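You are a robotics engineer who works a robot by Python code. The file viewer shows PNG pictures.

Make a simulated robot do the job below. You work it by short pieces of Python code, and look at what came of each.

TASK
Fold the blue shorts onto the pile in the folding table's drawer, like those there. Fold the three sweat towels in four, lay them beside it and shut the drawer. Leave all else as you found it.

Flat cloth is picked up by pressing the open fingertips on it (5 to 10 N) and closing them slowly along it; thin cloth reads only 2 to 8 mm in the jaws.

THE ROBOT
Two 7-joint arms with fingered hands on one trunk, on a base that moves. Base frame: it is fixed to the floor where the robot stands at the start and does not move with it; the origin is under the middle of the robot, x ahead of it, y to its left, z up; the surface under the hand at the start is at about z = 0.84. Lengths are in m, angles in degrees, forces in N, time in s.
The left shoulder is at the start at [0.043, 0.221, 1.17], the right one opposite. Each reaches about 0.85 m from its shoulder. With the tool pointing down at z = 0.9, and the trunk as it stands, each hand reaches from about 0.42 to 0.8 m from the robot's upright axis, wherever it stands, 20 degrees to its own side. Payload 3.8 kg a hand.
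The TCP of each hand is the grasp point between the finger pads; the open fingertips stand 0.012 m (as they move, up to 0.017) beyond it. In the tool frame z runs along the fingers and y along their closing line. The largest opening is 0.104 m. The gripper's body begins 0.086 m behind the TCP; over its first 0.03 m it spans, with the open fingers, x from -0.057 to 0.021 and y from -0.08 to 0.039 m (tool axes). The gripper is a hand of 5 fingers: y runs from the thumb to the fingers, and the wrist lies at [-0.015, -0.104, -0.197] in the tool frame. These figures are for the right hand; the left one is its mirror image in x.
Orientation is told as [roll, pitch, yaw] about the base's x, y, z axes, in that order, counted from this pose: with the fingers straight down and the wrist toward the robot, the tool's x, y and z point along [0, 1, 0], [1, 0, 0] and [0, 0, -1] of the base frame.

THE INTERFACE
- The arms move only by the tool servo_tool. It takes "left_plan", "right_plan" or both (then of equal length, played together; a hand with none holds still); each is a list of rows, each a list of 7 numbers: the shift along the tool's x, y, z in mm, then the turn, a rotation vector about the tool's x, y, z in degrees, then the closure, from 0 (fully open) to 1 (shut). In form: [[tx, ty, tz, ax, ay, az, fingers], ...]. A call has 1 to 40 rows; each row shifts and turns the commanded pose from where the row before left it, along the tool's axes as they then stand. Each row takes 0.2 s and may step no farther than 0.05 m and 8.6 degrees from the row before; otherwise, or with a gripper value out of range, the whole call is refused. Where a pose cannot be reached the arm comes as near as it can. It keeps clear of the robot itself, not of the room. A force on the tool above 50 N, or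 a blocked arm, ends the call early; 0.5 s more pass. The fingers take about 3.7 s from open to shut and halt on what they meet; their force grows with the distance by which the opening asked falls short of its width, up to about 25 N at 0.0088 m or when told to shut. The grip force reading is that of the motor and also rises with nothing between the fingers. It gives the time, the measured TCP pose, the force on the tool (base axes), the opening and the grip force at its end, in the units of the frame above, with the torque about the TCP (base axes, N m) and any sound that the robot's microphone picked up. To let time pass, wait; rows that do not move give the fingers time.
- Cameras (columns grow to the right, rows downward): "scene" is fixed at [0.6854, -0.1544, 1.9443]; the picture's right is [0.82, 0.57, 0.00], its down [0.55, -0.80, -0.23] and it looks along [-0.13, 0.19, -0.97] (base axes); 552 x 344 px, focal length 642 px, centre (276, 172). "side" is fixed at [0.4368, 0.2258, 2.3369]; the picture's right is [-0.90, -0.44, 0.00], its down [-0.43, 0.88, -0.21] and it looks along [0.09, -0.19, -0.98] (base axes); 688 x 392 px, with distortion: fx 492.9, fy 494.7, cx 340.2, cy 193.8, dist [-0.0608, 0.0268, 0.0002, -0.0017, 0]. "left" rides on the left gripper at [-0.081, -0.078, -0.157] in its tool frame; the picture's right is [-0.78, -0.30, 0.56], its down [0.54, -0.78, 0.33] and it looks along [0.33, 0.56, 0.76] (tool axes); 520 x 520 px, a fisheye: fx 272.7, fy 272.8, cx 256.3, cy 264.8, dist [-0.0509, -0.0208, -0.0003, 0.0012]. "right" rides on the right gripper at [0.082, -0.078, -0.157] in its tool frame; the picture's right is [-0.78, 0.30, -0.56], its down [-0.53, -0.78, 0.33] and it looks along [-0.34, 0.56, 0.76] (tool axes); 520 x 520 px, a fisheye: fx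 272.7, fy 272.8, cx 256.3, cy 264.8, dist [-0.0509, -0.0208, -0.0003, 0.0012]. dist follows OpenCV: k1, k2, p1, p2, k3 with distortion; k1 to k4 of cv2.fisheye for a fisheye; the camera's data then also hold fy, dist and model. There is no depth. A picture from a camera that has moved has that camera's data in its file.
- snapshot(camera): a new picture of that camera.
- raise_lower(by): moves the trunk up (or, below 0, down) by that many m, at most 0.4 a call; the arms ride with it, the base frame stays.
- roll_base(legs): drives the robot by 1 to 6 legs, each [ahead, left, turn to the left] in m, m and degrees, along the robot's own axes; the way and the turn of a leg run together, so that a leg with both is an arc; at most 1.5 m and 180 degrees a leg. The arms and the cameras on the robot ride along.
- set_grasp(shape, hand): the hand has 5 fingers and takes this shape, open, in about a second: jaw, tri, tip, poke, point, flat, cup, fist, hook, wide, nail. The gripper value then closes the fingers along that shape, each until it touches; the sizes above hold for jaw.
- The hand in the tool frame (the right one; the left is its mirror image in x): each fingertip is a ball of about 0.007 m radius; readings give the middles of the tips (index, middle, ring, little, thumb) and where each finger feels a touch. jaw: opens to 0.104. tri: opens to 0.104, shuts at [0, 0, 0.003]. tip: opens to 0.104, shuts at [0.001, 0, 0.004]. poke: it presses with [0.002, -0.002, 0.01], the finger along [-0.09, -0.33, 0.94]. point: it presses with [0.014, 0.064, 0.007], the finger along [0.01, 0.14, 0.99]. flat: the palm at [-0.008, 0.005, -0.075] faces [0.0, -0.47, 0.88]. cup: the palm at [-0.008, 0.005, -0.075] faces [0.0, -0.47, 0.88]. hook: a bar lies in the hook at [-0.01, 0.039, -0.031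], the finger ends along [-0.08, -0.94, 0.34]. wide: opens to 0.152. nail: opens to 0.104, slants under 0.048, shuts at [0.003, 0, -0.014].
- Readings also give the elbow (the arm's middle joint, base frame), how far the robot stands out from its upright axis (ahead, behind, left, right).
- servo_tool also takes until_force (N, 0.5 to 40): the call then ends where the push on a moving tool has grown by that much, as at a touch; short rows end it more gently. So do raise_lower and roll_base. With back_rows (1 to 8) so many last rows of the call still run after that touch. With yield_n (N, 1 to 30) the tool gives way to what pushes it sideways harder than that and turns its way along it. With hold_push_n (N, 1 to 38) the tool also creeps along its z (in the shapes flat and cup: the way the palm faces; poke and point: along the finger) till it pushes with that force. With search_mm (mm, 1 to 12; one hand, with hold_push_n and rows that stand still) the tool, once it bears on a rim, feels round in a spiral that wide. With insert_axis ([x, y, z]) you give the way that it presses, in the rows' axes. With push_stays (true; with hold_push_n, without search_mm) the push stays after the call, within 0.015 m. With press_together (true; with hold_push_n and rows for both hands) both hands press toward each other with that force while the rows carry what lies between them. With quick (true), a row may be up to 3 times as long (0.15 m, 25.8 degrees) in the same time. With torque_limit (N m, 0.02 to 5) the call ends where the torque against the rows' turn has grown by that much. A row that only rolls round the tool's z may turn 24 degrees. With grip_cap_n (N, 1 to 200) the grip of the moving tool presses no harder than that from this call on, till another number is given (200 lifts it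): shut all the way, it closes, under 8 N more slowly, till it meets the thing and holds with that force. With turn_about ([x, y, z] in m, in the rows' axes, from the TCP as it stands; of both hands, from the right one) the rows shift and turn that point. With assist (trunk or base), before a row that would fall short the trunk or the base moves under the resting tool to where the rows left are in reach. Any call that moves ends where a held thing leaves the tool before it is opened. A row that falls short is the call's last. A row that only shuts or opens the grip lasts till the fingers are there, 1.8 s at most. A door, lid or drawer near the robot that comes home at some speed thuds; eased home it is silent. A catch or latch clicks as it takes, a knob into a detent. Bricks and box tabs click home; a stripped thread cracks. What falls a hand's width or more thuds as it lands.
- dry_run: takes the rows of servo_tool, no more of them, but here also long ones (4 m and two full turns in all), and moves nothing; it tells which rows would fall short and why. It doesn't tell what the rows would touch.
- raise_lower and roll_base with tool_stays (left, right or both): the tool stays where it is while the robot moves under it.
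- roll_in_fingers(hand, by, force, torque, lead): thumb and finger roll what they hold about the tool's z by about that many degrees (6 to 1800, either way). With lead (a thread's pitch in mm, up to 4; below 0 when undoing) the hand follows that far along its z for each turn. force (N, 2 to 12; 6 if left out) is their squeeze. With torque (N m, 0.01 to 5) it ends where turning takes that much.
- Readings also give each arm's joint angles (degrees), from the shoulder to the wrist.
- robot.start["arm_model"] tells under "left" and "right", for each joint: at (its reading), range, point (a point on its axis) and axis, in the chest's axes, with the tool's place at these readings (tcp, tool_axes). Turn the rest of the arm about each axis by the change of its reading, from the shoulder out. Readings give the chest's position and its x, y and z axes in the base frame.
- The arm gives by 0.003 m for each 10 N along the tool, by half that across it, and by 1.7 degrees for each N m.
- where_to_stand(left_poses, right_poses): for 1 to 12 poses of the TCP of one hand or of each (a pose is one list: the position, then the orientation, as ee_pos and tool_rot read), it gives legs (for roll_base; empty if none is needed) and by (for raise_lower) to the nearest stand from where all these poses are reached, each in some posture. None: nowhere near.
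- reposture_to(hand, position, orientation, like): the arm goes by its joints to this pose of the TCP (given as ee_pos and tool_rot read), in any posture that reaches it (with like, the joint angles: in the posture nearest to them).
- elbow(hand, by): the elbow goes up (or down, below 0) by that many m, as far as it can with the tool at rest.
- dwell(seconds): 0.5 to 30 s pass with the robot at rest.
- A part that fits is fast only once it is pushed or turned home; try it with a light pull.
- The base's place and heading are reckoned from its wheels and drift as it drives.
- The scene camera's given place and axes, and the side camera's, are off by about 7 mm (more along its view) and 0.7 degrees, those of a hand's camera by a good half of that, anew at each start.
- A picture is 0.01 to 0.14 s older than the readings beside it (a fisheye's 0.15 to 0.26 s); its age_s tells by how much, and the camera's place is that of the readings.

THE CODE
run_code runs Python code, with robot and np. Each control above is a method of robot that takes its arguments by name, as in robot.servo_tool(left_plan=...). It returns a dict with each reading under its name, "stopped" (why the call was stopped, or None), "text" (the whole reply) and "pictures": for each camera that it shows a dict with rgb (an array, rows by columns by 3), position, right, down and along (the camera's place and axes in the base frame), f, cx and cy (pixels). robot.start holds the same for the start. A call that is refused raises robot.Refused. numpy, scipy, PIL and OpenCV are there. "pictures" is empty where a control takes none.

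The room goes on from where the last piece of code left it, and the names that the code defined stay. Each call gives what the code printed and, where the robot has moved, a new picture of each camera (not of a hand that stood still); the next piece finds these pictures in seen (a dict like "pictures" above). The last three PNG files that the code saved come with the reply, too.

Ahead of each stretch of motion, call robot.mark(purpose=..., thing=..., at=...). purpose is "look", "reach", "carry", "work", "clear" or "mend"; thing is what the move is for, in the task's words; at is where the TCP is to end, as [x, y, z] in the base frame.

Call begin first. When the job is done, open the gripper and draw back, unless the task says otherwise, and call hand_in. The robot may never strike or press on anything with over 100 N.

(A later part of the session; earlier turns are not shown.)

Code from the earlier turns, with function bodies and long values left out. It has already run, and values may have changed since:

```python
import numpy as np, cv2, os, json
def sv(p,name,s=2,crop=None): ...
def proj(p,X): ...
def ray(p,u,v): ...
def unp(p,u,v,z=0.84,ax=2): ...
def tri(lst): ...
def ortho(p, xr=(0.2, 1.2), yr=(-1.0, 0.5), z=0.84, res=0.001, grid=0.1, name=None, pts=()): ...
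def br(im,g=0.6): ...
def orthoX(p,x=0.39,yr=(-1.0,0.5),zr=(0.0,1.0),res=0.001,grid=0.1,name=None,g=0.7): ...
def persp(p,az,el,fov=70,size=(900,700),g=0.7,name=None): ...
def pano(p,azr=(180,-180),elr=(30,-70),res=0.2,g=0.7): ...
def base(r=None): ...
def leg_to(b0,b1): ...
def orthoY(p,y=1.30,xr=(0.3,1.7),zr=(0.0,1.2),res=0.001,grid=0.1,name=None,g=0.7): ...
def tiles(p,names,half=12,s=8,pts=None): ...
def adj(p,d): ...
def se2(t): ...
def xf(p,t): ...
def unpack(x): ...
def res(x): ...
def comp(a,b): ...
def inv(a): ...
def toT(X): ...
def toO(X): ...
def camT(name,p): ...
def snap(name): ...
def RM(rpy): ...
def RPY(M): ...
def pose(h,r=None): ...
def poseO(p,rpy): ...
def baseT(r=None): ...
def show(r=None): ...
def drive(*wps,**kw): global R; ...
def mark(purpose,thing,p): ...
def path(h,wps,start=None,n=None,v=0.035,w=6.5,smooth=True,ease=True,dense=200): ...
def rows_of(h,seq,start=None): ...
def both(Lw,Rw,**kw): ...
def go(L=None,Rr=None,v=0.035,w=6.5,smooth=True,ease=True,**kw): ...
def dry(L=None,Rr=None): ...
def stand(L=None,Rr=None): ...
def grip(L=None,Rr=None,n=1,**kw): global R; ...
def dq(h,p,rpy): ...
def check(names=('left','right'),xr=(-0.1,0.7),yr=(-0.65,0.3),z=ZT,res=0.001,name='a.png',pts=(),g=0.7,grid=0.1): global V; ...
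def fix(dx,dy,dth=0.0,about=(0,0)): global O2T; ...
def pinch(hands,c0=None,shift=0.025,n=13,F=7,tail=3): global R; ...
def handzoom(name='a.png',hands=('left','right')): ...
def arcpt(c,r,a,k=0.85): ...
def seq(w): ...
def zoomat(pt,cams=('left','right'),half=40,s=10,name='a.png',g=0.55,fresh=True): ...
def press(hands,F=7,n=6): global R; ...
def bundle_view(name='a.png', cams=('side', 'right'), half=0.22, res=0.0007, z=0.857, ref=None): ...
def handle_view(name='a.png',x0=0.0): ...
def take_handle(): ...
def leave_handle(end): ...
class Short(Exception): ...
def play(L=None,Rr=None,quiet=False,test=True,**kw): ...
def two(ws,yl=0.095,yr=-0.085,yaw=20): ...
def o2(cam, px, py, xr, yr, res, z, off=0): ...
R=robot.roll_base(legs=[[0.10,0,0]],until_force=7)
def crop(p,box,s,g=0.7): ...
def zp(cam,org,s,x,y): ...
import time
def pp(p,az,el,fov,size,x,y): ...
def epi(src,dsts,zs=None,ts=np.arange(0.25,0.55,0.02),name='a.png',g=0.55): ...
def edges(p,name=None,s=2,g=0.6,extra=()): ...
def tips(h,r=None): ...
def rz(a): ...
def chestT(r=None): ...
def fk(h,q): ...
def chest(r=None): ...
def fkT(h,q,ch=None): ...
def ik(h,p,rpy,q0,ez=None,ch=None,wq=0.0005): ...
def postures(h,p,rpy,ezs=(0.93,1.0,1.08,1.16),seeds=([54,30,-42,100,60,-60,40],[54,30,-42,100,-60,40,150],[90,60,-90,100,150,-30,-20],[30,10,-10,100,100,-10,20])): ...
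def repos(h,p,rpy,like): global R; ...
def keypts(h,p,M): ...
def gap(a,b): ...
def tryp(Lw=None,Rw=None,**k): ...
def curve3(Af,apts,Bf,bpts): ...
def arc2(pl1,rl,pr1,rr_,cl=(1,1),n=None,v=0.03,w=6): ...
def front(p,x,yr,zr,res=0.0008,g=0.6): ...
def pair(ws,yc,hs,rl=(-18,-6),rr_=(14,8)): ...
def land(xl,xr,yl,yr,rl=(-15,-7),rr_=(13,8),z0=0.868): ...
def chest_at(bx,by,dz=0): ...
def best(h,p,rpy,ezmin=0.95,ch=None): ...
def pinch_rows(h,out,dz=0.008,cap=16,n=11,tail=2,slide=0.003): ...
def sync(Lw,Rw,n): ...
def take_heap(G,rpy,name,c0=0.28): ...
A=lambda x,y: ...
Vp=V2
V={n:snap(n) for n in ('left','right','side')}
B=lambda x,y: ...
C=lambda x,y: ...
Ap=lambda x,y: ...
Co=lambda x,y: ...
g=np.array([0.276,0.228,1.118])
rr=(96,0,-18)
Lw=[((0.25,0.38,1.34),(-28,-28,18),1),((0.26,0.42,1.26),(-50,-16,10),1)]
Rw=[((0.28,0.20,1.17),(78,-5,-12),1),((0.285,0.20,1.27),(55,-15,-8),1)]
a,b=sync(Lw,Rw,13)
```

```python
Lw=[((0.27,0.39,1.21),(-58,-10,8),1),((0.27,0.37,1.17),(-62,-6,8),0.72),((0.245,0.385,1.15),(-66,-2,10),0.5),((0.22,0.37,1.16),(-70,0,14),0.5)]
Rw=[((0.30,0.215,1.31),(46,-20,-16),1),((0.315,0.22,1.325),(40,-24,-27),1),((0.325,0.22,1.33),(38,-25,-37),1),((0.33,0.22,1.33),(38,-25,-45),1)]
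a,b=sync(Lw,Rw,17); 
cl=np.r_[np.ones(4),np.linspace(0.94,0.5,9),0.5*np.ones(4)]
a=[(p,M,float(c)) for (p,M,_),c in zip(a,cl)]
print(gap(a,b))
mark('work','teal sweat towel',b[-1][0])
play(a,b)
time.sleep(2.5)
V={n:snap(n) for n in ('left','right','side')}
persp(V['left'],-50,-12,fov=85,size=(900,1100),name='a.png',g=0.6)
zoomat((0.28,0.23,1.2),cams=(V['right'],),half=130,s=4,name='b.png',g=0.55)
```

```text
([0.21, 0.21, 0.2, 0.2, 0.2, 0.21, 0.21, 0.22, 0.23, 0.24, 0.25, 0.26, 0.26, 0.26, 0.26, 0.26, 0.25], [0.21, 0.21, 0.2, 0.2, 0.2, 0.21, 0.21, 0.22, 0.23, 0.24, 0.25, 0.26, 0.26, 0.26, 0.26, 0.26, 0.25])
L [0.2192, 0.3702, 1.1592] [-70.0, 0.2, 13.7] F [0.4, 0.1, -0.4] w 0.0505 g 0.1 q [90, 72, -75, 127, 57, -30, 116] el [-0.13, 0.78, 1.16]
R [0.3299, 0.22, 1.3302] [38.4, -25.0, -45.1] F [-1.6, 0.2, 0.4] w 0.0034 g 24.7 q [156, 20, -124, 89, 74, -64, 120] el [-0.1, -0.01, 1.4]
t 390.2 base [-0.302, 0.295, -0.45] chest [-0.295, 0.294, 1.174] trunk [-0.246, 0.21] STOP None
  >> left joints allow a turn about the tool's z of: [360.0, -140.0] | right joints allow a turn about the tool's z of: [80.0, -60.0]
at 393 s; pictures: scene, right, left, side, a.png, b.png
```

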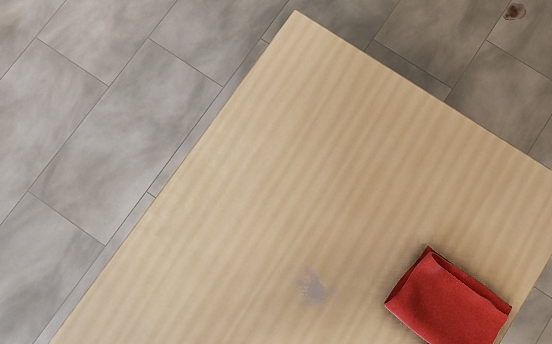

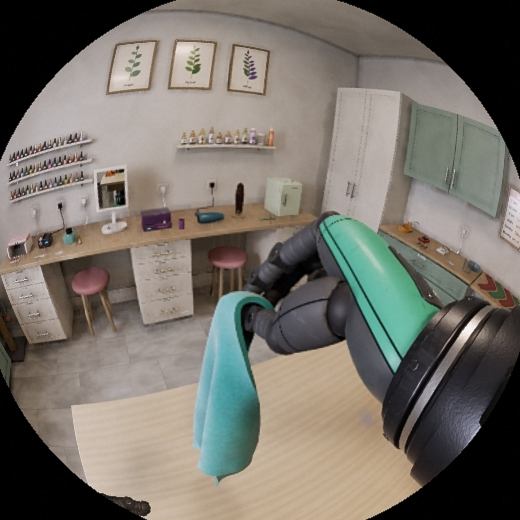

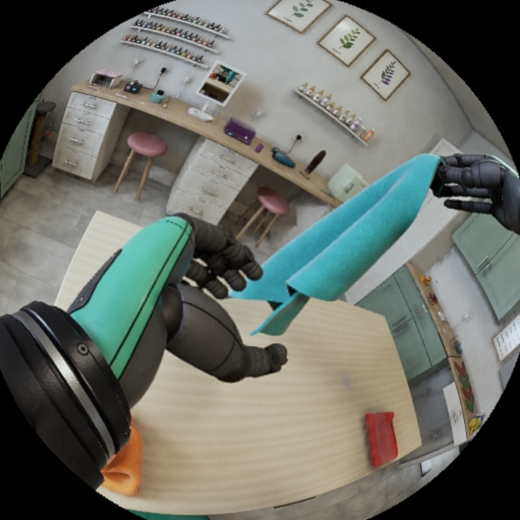

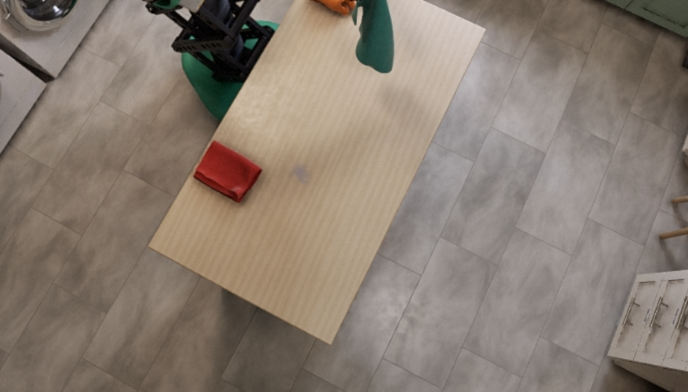

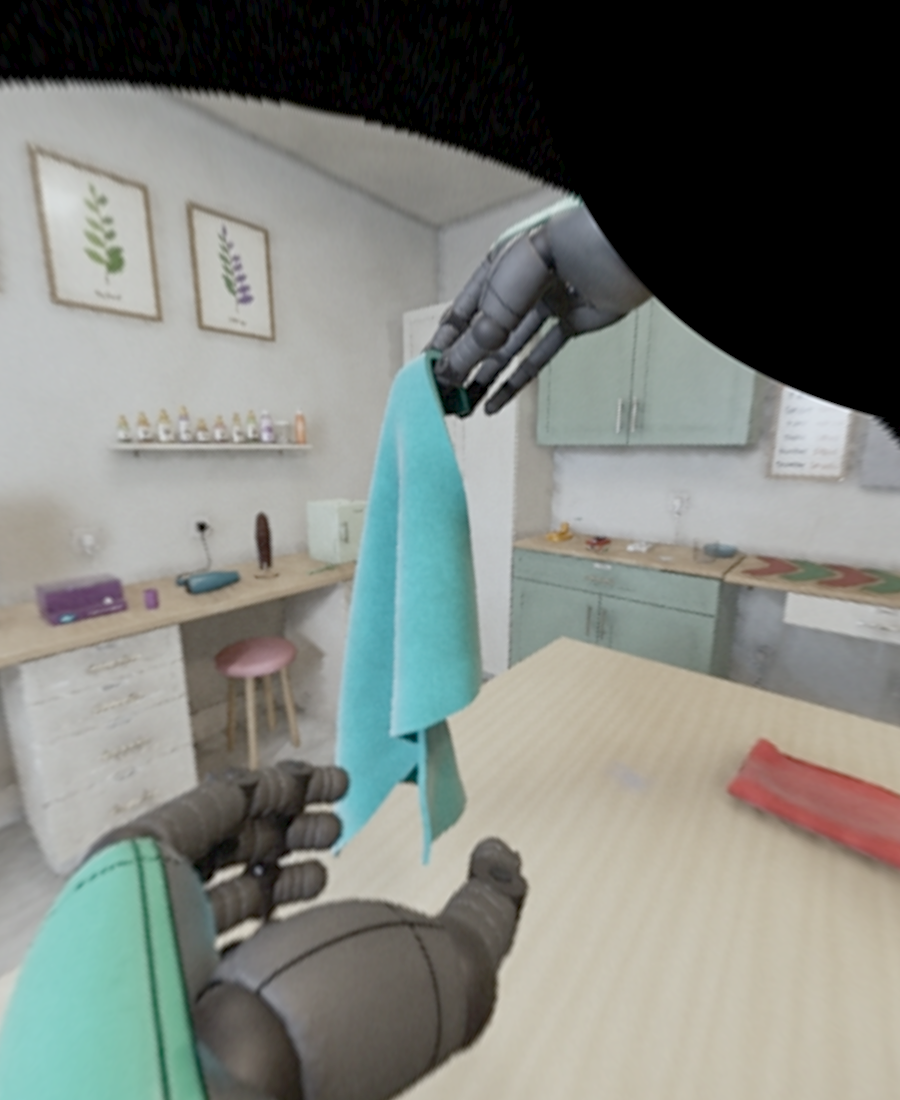

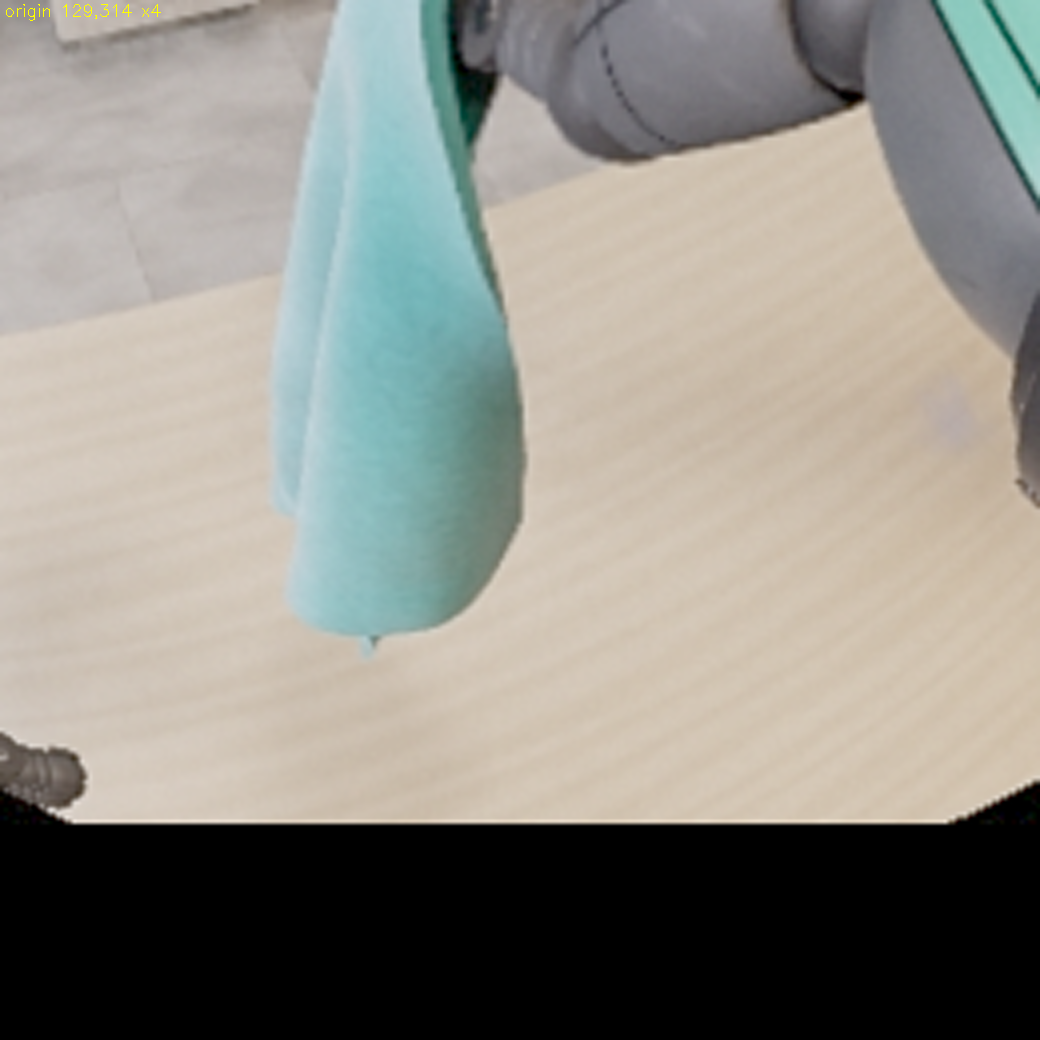

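```python
V={n:snap(n) for n in ('left','right','side')}
persp(V['left'],-48,-25,fov=40,size=(900,1100),name='a.png',g=0.6)
zoomat((0.28,0.23,1.2),cams=(V['right'],),half=130,s=4,name='b.png',g=0.55)
sv(br(V['side']['rgb'],0.5),'c.png',11,(335,0,415,85))
```

```text
at 396 s; pictures: a.png, b.png, c.png
```

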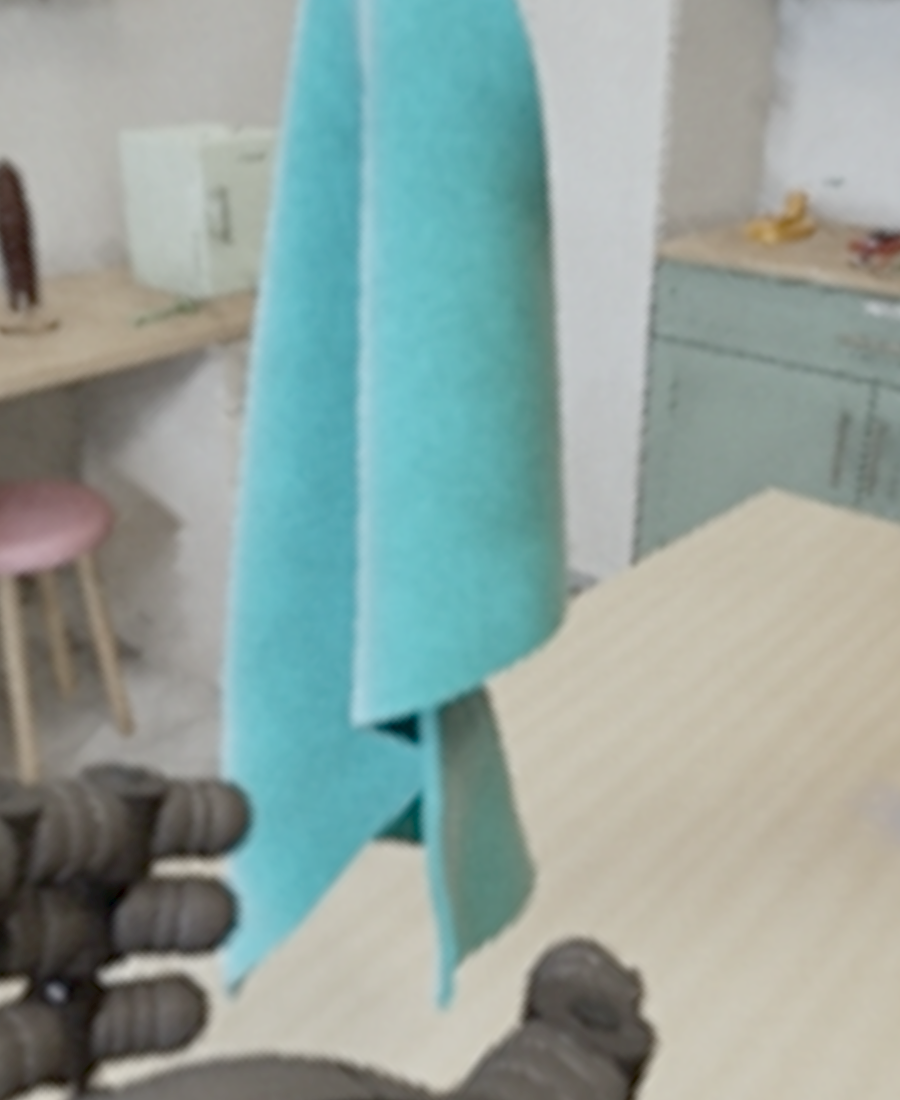

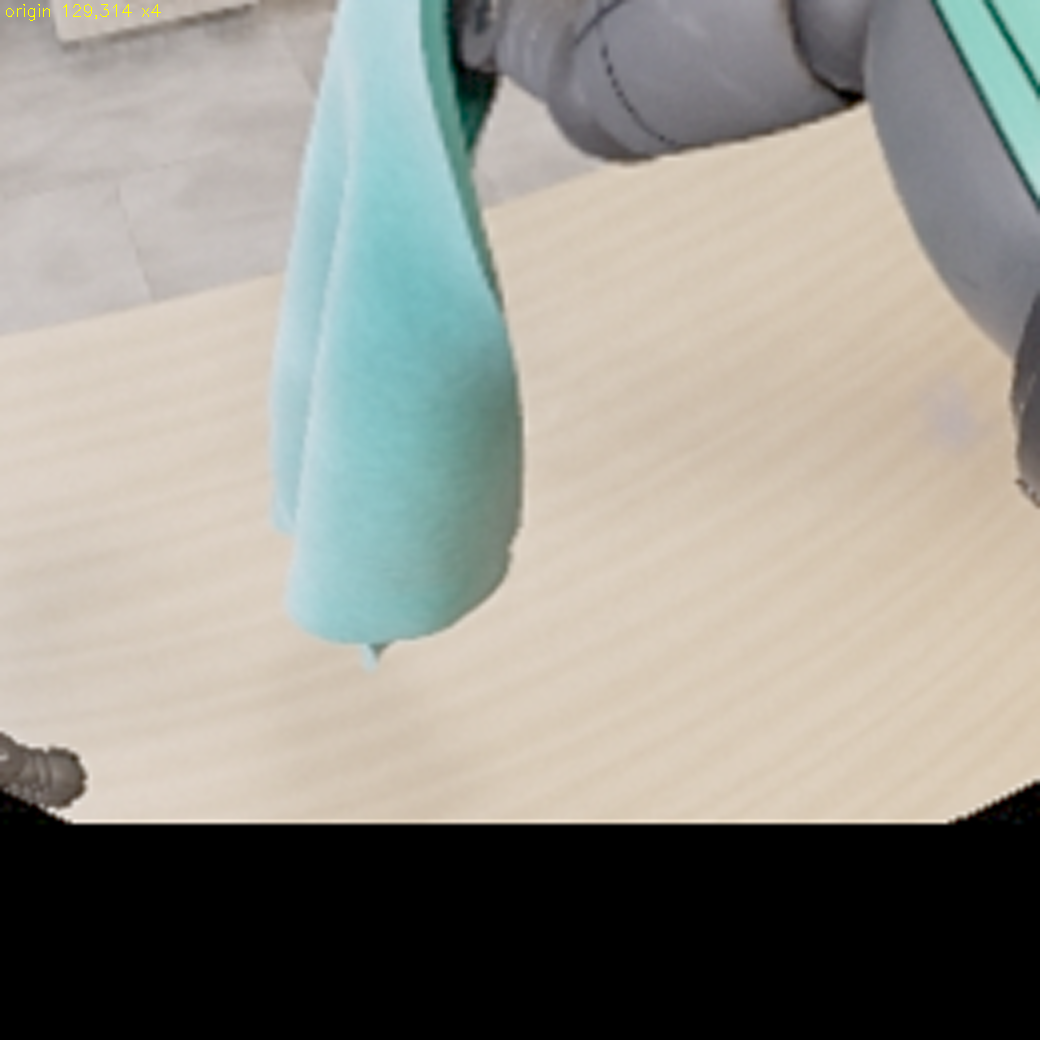

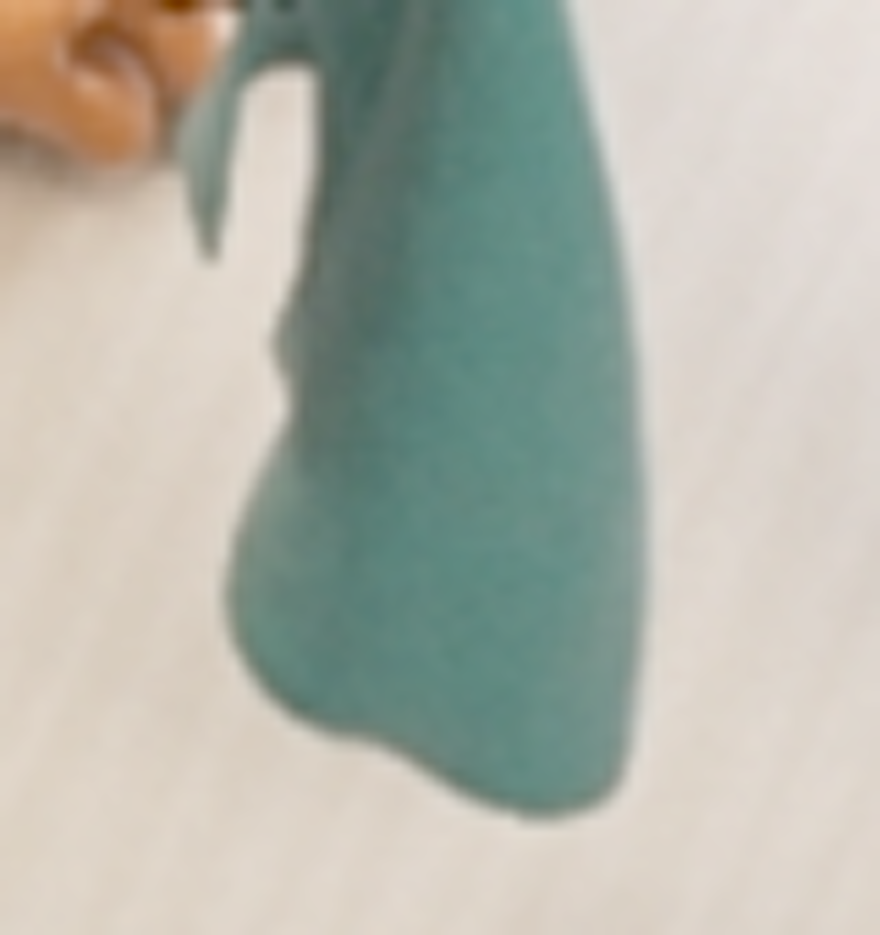

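```python
A=lambda x,y:pp(V['left'],-48,-25,40,(900,1100),x,y)
B=lambda x,y:zp(V['right'],(129,314),4,x,y)
C=lambda x,y:zp(V['side'],(335,0),11,x+14,y-15)
print('near',tri([A(563,622),C(210,262)]),tri([B(512,555),C(210,262)]),tri([A(563,622),B(512,555)]))
print('c3',tri([A(445,1005),B(372,668)]),tri([A(445,1005),C(275,345)]))
print('c4',tri([A(232,992),B(282,532)]))
print('lobe',tri([A(355,722),B(290,610)]))
curve3(A,[(530,655),(480,682),(420,708)],B,[(512,555),(490,595),(440,630),(380,645),(330,640),(290,610)])
print(V['left']['position'],V['right']['position'])
```

```text
near (array([0.2920268 , 0.22381329, 1.13101891]), [0.7903315999789237, 0.3672323621112128]) (array([0.29093085, 0.22117984, 1.13349274]), [0.8850824090535987, 0.40388722292230217]) (array([0.2929277 , 0.22069423, 1.12926714]), [1.6550481804560926, 1.6879884254510669])
c3 (array([0.29377175, 0.26930879, 1.02370153]), [1.231606766678339, 1.1087003471522332]) (array([0.29314473, 0.27007268, 1.02469885]), [1.200118560749455, 0.5679111931358944])
c4 (array([0.38904712, 0.27301037, 0.96792629]), [2.05976840107158, 1.932239981399472])
lobe (array([0.30151242, 0.29123121, 1.12646785]), [2.7282617315940234, 2.568514612945654])
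(530, 655) [405. 639.] [0.273 0.264 1.145] [0.1 0.1]
(480, 682) [357. 643.] [0.278 0.277 1.142] [0.1 0.1]
(420, 708) [313. 627.] [0.289 0.286 1.134] [0.1 0.1]
[0.11569996 0.4674606  1.29244703] [0.20344743 0.29936948 1.45523094]
at 396 s; pictures: none, as the robot has not moved
```

```python
pr=pose('right')[0]; c0=np.array([0.292,0.223,1.131])
for P,yw,ly in [((0.17,0.30,1.33),80,-42),((0.14,0.30,1.33),85,-40),((0.17,0.27,1.30),80,-42)]:
    c=np.array(P)+rz(yw+45)@(c0-pr); lr=(-75,0,ly); M=RM(lr); pre=c+[0,0,0.015]-0.05*M[:,2]
    Lw=[((0.24,0.41,1.16),(-72,0,-15),0.55),(pre,lr,0.6),(c+[0,0,0.015]+0.02*M[:,2],lr,0.6)]
    Rw=[((np.array(P)+pr)/2,(38,-25,(yw-45)/2),1),(P,(38,-25,yw),1)]
    print(P,yw,c.round(3),tryp(Lw,Rw,v=0.025,w=5.5)); print('  ',best('right',P,(38,-25,yw)),best('left',c,lr))
```

```text
(0.17, 0.3, 1.33) 80 [0.189 0.267 1.131] (28, 'every row is in reach')
   (9, [97, 4, -20, 50, 109, -105, -10], [0.04, 0.06, 1.2]) (40, [59, 23, -31, 85, 110, -74, 27], [-0.02, 0.61, 1.02])
(0.14, 0.3, 1.33) 85 [0.162 0.269 1.131] (29, 'every row is in reach')
   (13, [98, 10, -33, 56, 125, -101, -10], [0.03, 0.03, 1.2]) (48, [56, 30, -34, 95, 113, -67, 31], [-0.04, 0.65, 1.02])
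(0.17, 0.27, 1.3) 80 [0.189 0.237 1.101] (28, 'every row is in reach')
   (18, [99, 20, -46, 57, 134, -96, -16], [0.02, -0.01, 1.2]) (46, [59, 23, -38, 84, 113, -68, 24], [-0.02, 0.61, 1.02])
at 401 s; pictures: scene, side
```

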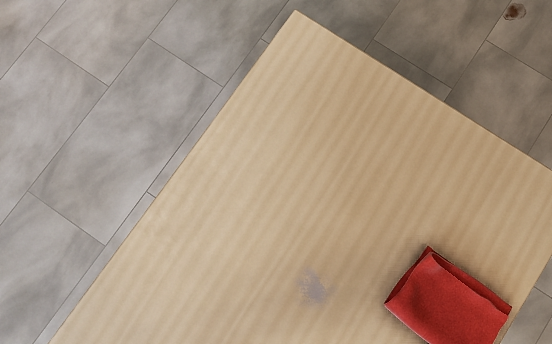

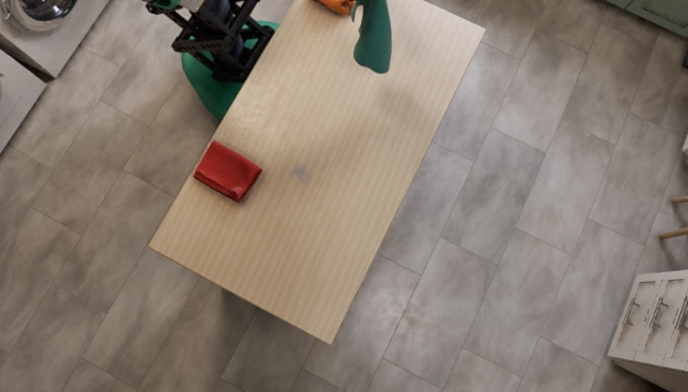

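```python
P=np.array((0.17,0.255,1.31)); yw=82; c=P+rz(yw+45)@(c0-pr); lr=(-75,0,-42); M=RM(lr); pre=c+[0,0,0.015]-0.08*M[:,2]+0.01*M[:,1]; print(c,pre)
Lw=[((0.26,0.385,1.155),(-72,0,-15),0.55),(pre,lr,0.6)]
Rw=[((P+pr)/2,(38,-25,(yw-45)/2),1),(P,(38,-25,yw),1)]
a,b=sync(Lw,Rw,26); print(gap(a,b))
mark('reach','teal sweat towel',pre)
play(a,b)
time.sleep(2.7)
V={n:snap(n) for n in ('left','right','side')}
zoomat(c,cams=(V['left'],V['right']),half=90,s=5,name='a.png',g=0.55)
zoomat(c,cams=(V['side'],),half=50,s=9,name='b.png',g=0.55)
```

```text
[0.19039175 0.22294746 1.1108    ] [0.24952964 0.27368198 1.14650552]
([0.25, 0.25, 0.24, 0.24, 0.24, 0.24, 0.23, 0.23, 0.23, 0.23, 0.22, 0.22, 0.22, 0.22, 0.22, 0.21, 0.21, 0.2, 0.2, 0.19, 0.19, 0.19, 0.18, 0.18, 0.18, 0.18], [0.25, 0.25, 0.24, 0.24, 0.24, 0.24, 0.23, 0.23, 0.23, 0.23, 0.22, 0.22, 0.22, 0.22, 0.22, 0.21, 0.21, 0.2, 0.2, 0.19, 0.19, 0.19, 0.18, 0.18, 0.18, 0.18])
L [0.2493, 0.273, 1.1467] [-74.8, 0.3, -42.1] F [0.6, 0.1, -0.1] w 0.0426 g 0.0 q [84, 29, -64, 64, 142, -67, 10] el [0.01, 0.63, 1.12]
R [0.1694, 0.2542, 1.31] [38.2, -24.9, 82.1] F [-1.1, 1.8, -0.8] w 0.0034 g 24.8 q [105, 22, -56, 52, 144, -98, -21] el [0.02, -0.02, 1.23]
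t 406.2 base [-0.302, 0.295, -0.45] chest [-0.295, 0.294, 1.175] trunk [-0.246, 0.21] STOP None
  >> left joints allow a turn about the tool's z of: [50.0, -80.0] | right joints allow a turn about the tool's z of: [120.0, -20.0]
at 409 s; pictures: scene, right, left, side, a.png, b.png
```

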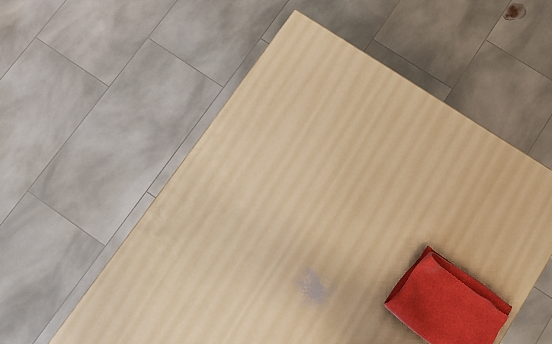

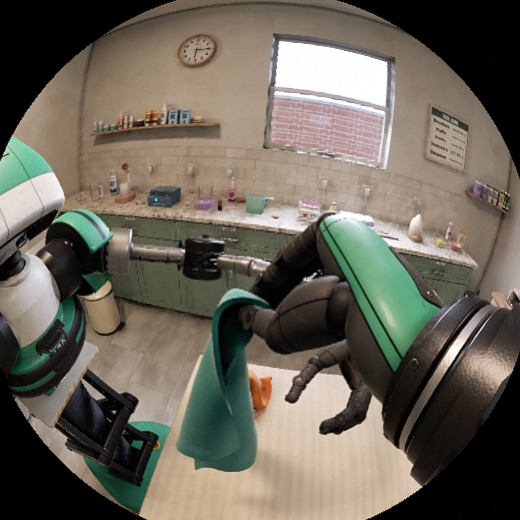

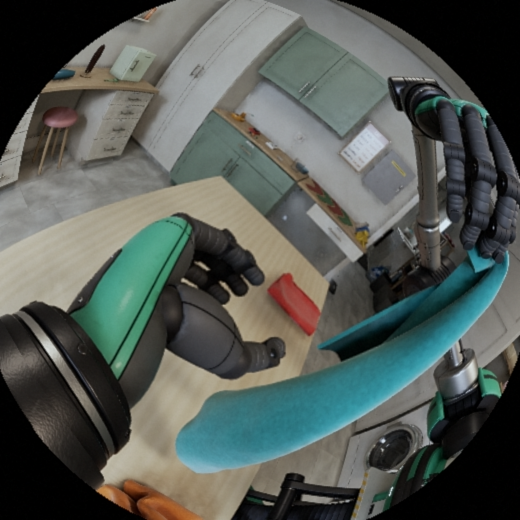

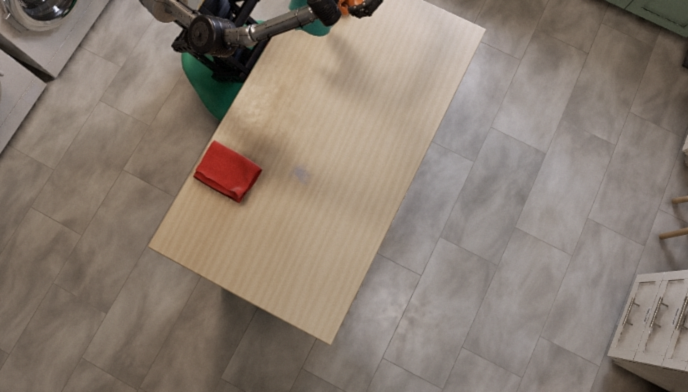

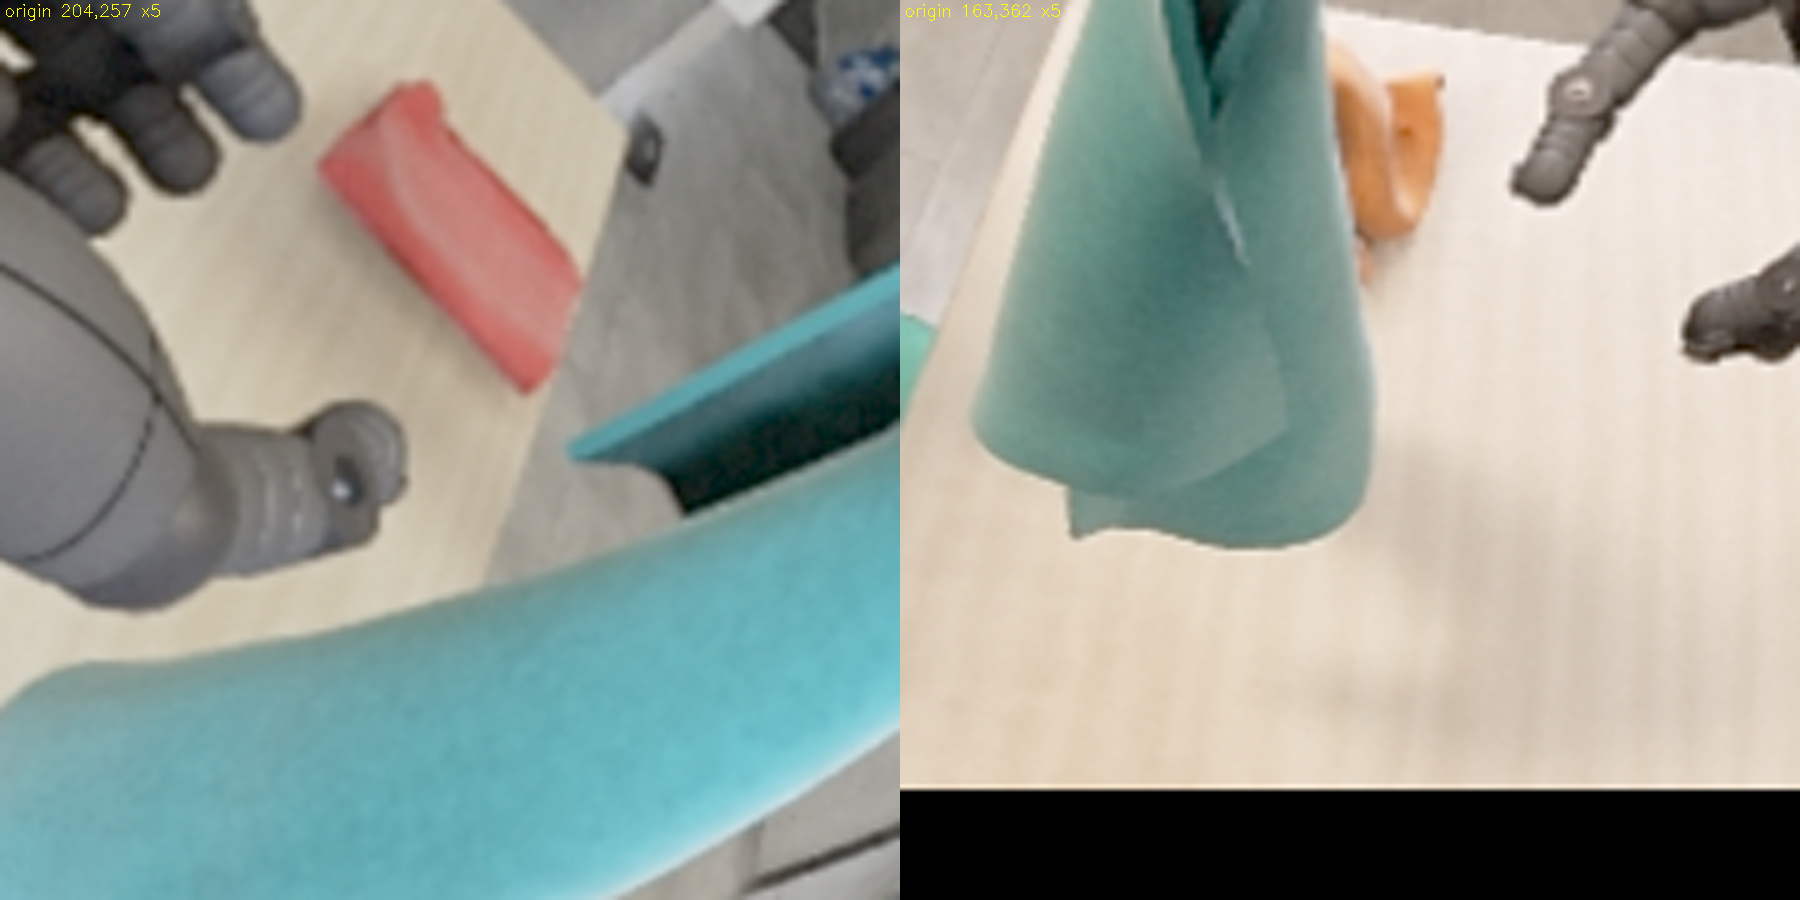

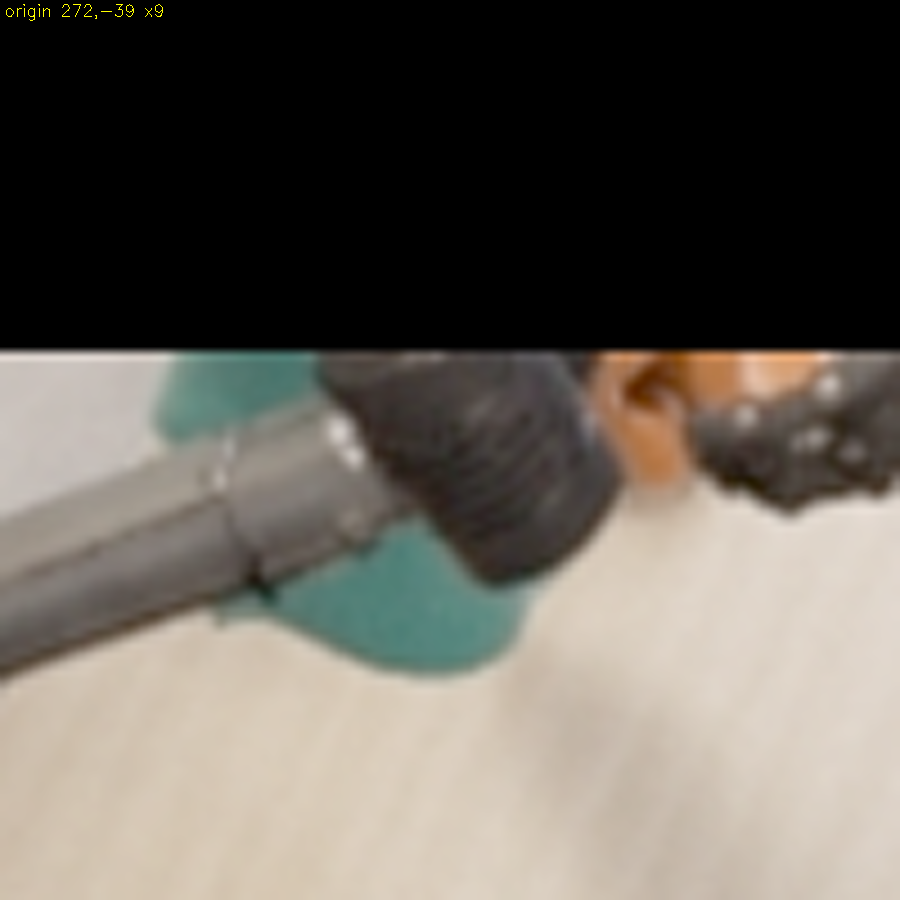

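```python
A=lambda x,y,V=V:zp(V['left'],(204,257),5,x,y)
B=lambda x,y,V=V:zp(V['right'],(163,362),5,x-900,y)
print(tri([A(572,455),B(1287,428)]),tri([A(640,468),B(1170,490)]))
V={n:snap(n) for n in ('left','right','side')}
zoomat(c,cams=(V['left'],V['right']),half=90,s=5,name='a.png',g=0.55)
```

```text
(array([0.17418217, 0.22070229, 1.12774763]), [0.5431388990365593, 0.46238620919593604]) (array([0.15126861, 0.19878941, 1.12210835]), [0.3672355559441438, 0.3521239858366044])
at 410 s; pictures: a.png
```

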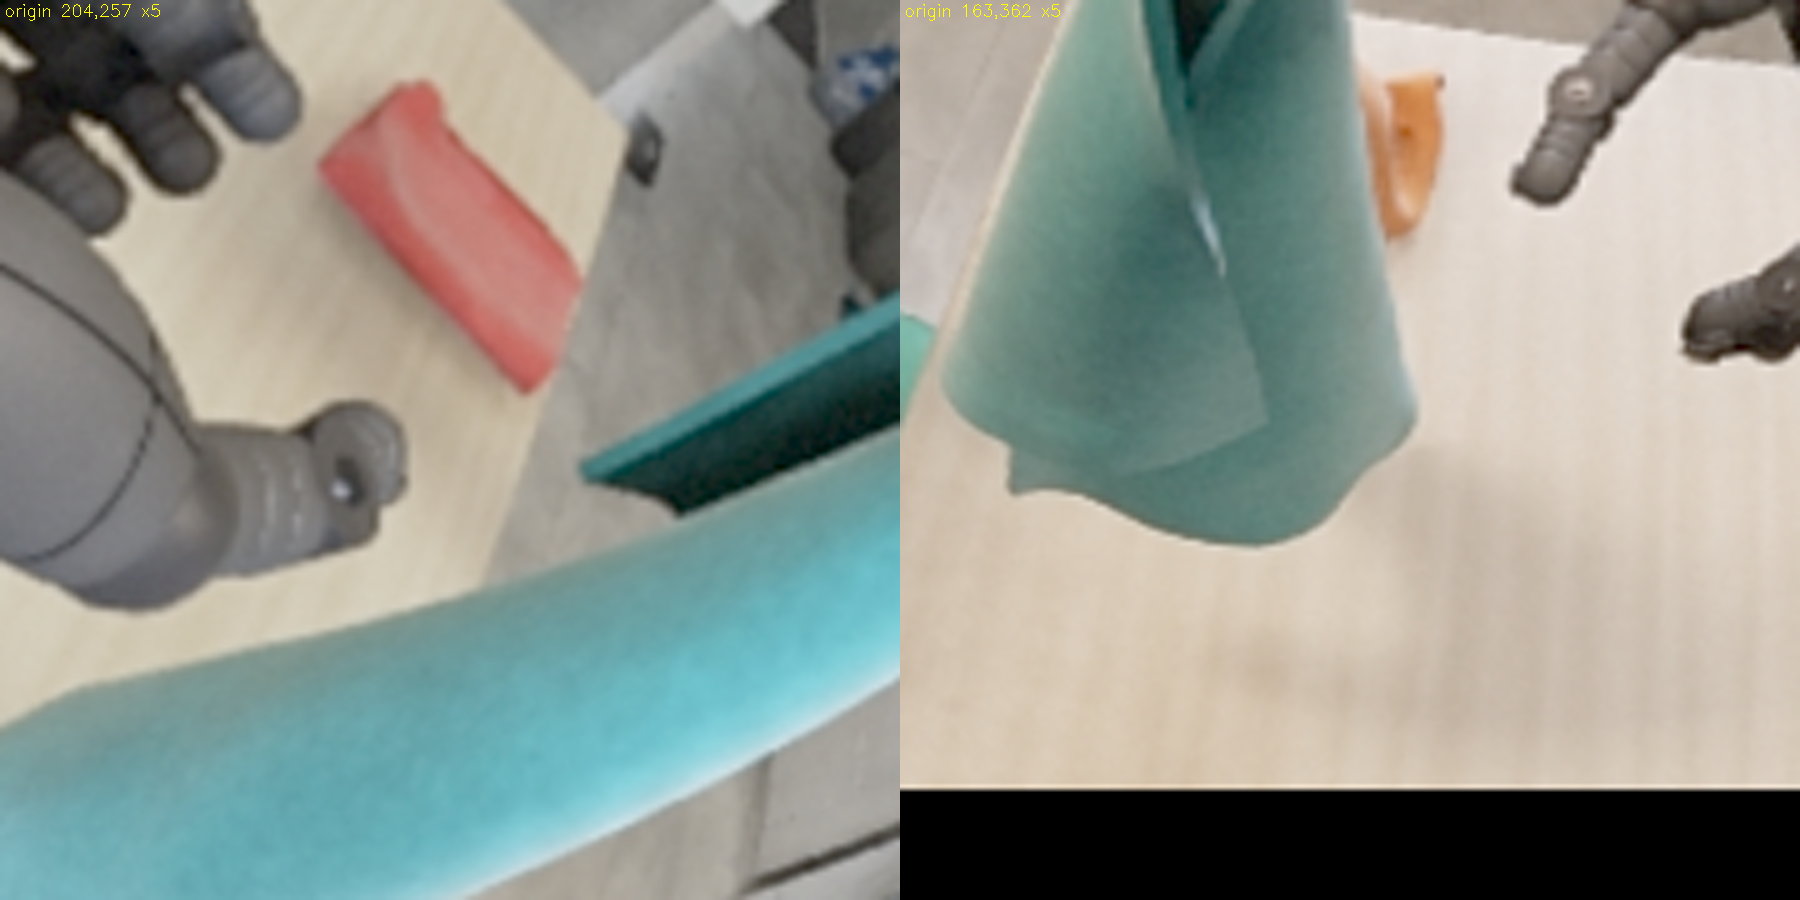

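```python
lr=(-78,0,-42); M=RM(lr); g=np.array([0.159,0.213,1.148])+0.007*M[:,1]
mark('reach','teal sweat towel',g)
s=path('left',[(g-0.04*M[:,2]+0.002*M[:,1],lr,0.6),(g,lr,0.62)],v=0.018)
play(s,None)
V={n:snap(n) for n in ('left','right')}
zoomat(g,cams=(V['left'],V['right']),half=70,s=6,name='a.png',g=0.5)
```

```text
L [0.1643, 0.2081, 1.1475] [-78.2, 0.1, -41.8] F [0.5, -0.2, 0.0] w 0.0407 g 0.0 q [79, 34, -66, 90, 139, -48, 21] el [-0.01, 0.66, 1.1]
R [0.1695, 0.2542, 1.31] [38.2, -24.9, 82.0] F [-1.1, 1.7, -0.7] w 0.0034 g 25.4 q [105, 22, -56, 52, 144, -98, -21] el [0.02, -0.02, 1.22]
t 412.4 base [-0.302, 0.295, -0.45] chest [-0.295, 0.294, 1.174] trunk [-0.246, 0.21] STOP None
  >> left joints allow a turn about the tool's z of: [100.0, -120.0]
at 413 s; pictures: scene, left, side, a.png
```

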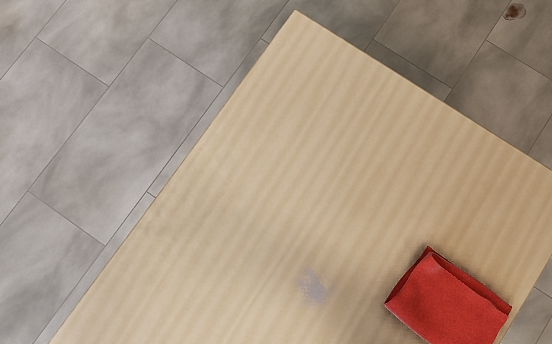

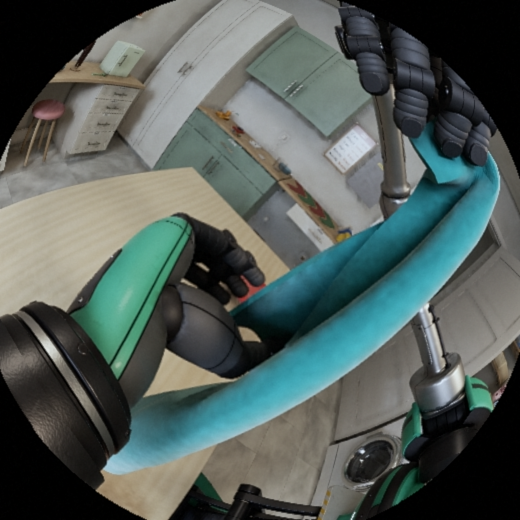

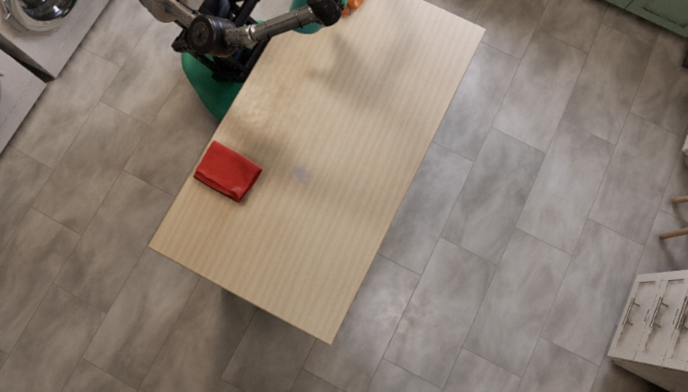

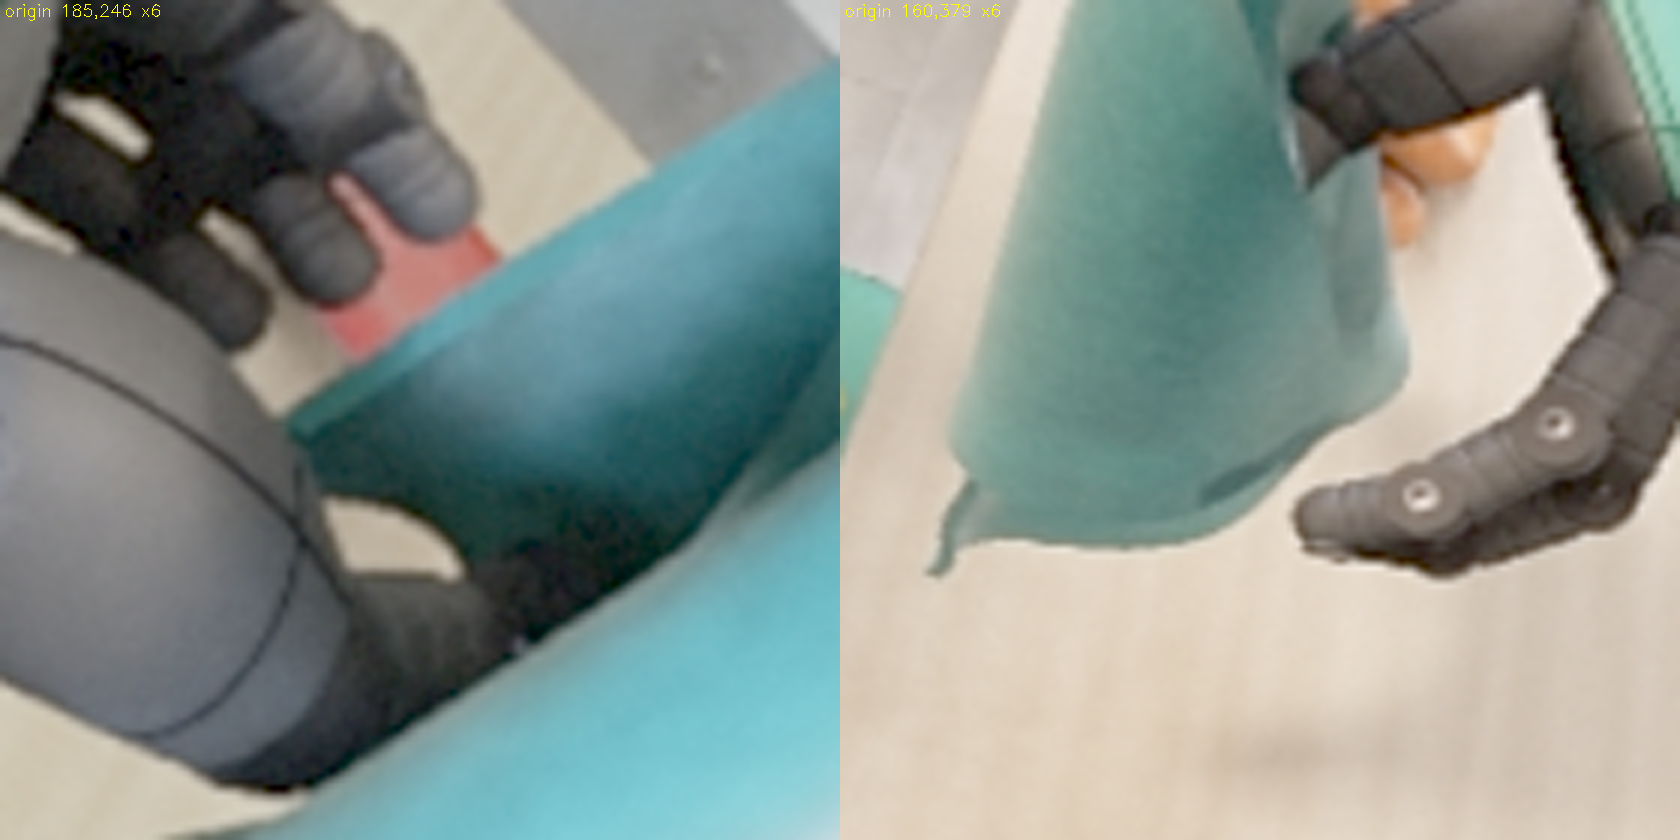

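```python
A=lambda x,y,V=V:zp(V['left'],(185,246),6,x,y)
B=lambda x,y,V=V:zp(V['right'],(160,379),6,x-840,y)
X,e=tri([A(290,425),B(1345,385)]); p,M=pose('left'); print(X,e,(M.T@(X-p)).round(4))
d=M.T@(X-p)
if 0.010<d[0]<0.03 and -0.03<d[2]<-0.006:
    play(seq([(p,lr,c) for c in np.linspace(0.68,1,6)]+[(p,lr,1)]*2),None); print(R['left_fingertips']); handzoom('a.png')
```

```text
[0.17649314 0.22185785 1.14401157] [0.8600444936277667, 0.5276872757437392] [ 0.0072 -0.0001 -0.0172]
at 413 s; pictures: none, as the robot has not moved
```

```python
q=p-0.011*M[:,0]
play(seq([(p+(q-p)*0.5,lr,0.66),(q,lr,0.71)]+[(q,lr,c) for c in np.linspace(0.77,1,5)]+[(q,lr,1)]*2),None); print(R['left_fingertips'])
V={n:snap(n) for n in ('left','right')}
zoomat(q,cams=(V['left'],V['right']),half=70,s=6,name='a.png',g=0.5)
```

```text
L [0.1628, 0.2069, 1.1584] [-78.0, -0.3, -42.1] F [0.2, 0.0, -0.1] w 0.0065 g 25.0 q [80, 34, -66, 90, 139, -49, 22] el [-0.0, 0.66, 1.11]
R [0.1695, 0.2542, 1.3098] [38.2, -24.9, 82.0] F [-0.9, 1.8, -1.1] w 0.0034 g 24.8 q [105, 22, -56, 52, 144, -98, -21] el [0.02, -0.02, 1.23]
t 419.2 base [-0.302, 0.295, -0.45] chest [-0.295, 0.294, 1.174] trunk [-0.246, 0.21] STOP None
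  >> left_mean force: [-0.17, -0.02, -0.25] | right_mean force: [0.91, -1.7, -0.74] | left joints allow a turn about the tool's z of: [100.0, -110.0]
[[-0.0059, 0.0115, 0.0034], [0.0119, 0.0094, 0.0015], [0.0267, 0.0071, -0.0001], [0.0415, 0.0086, -0.0121], [0.0021, -0.0019, -0.0007]]
at 419 s; pictures: scene, left, side, a.png
```

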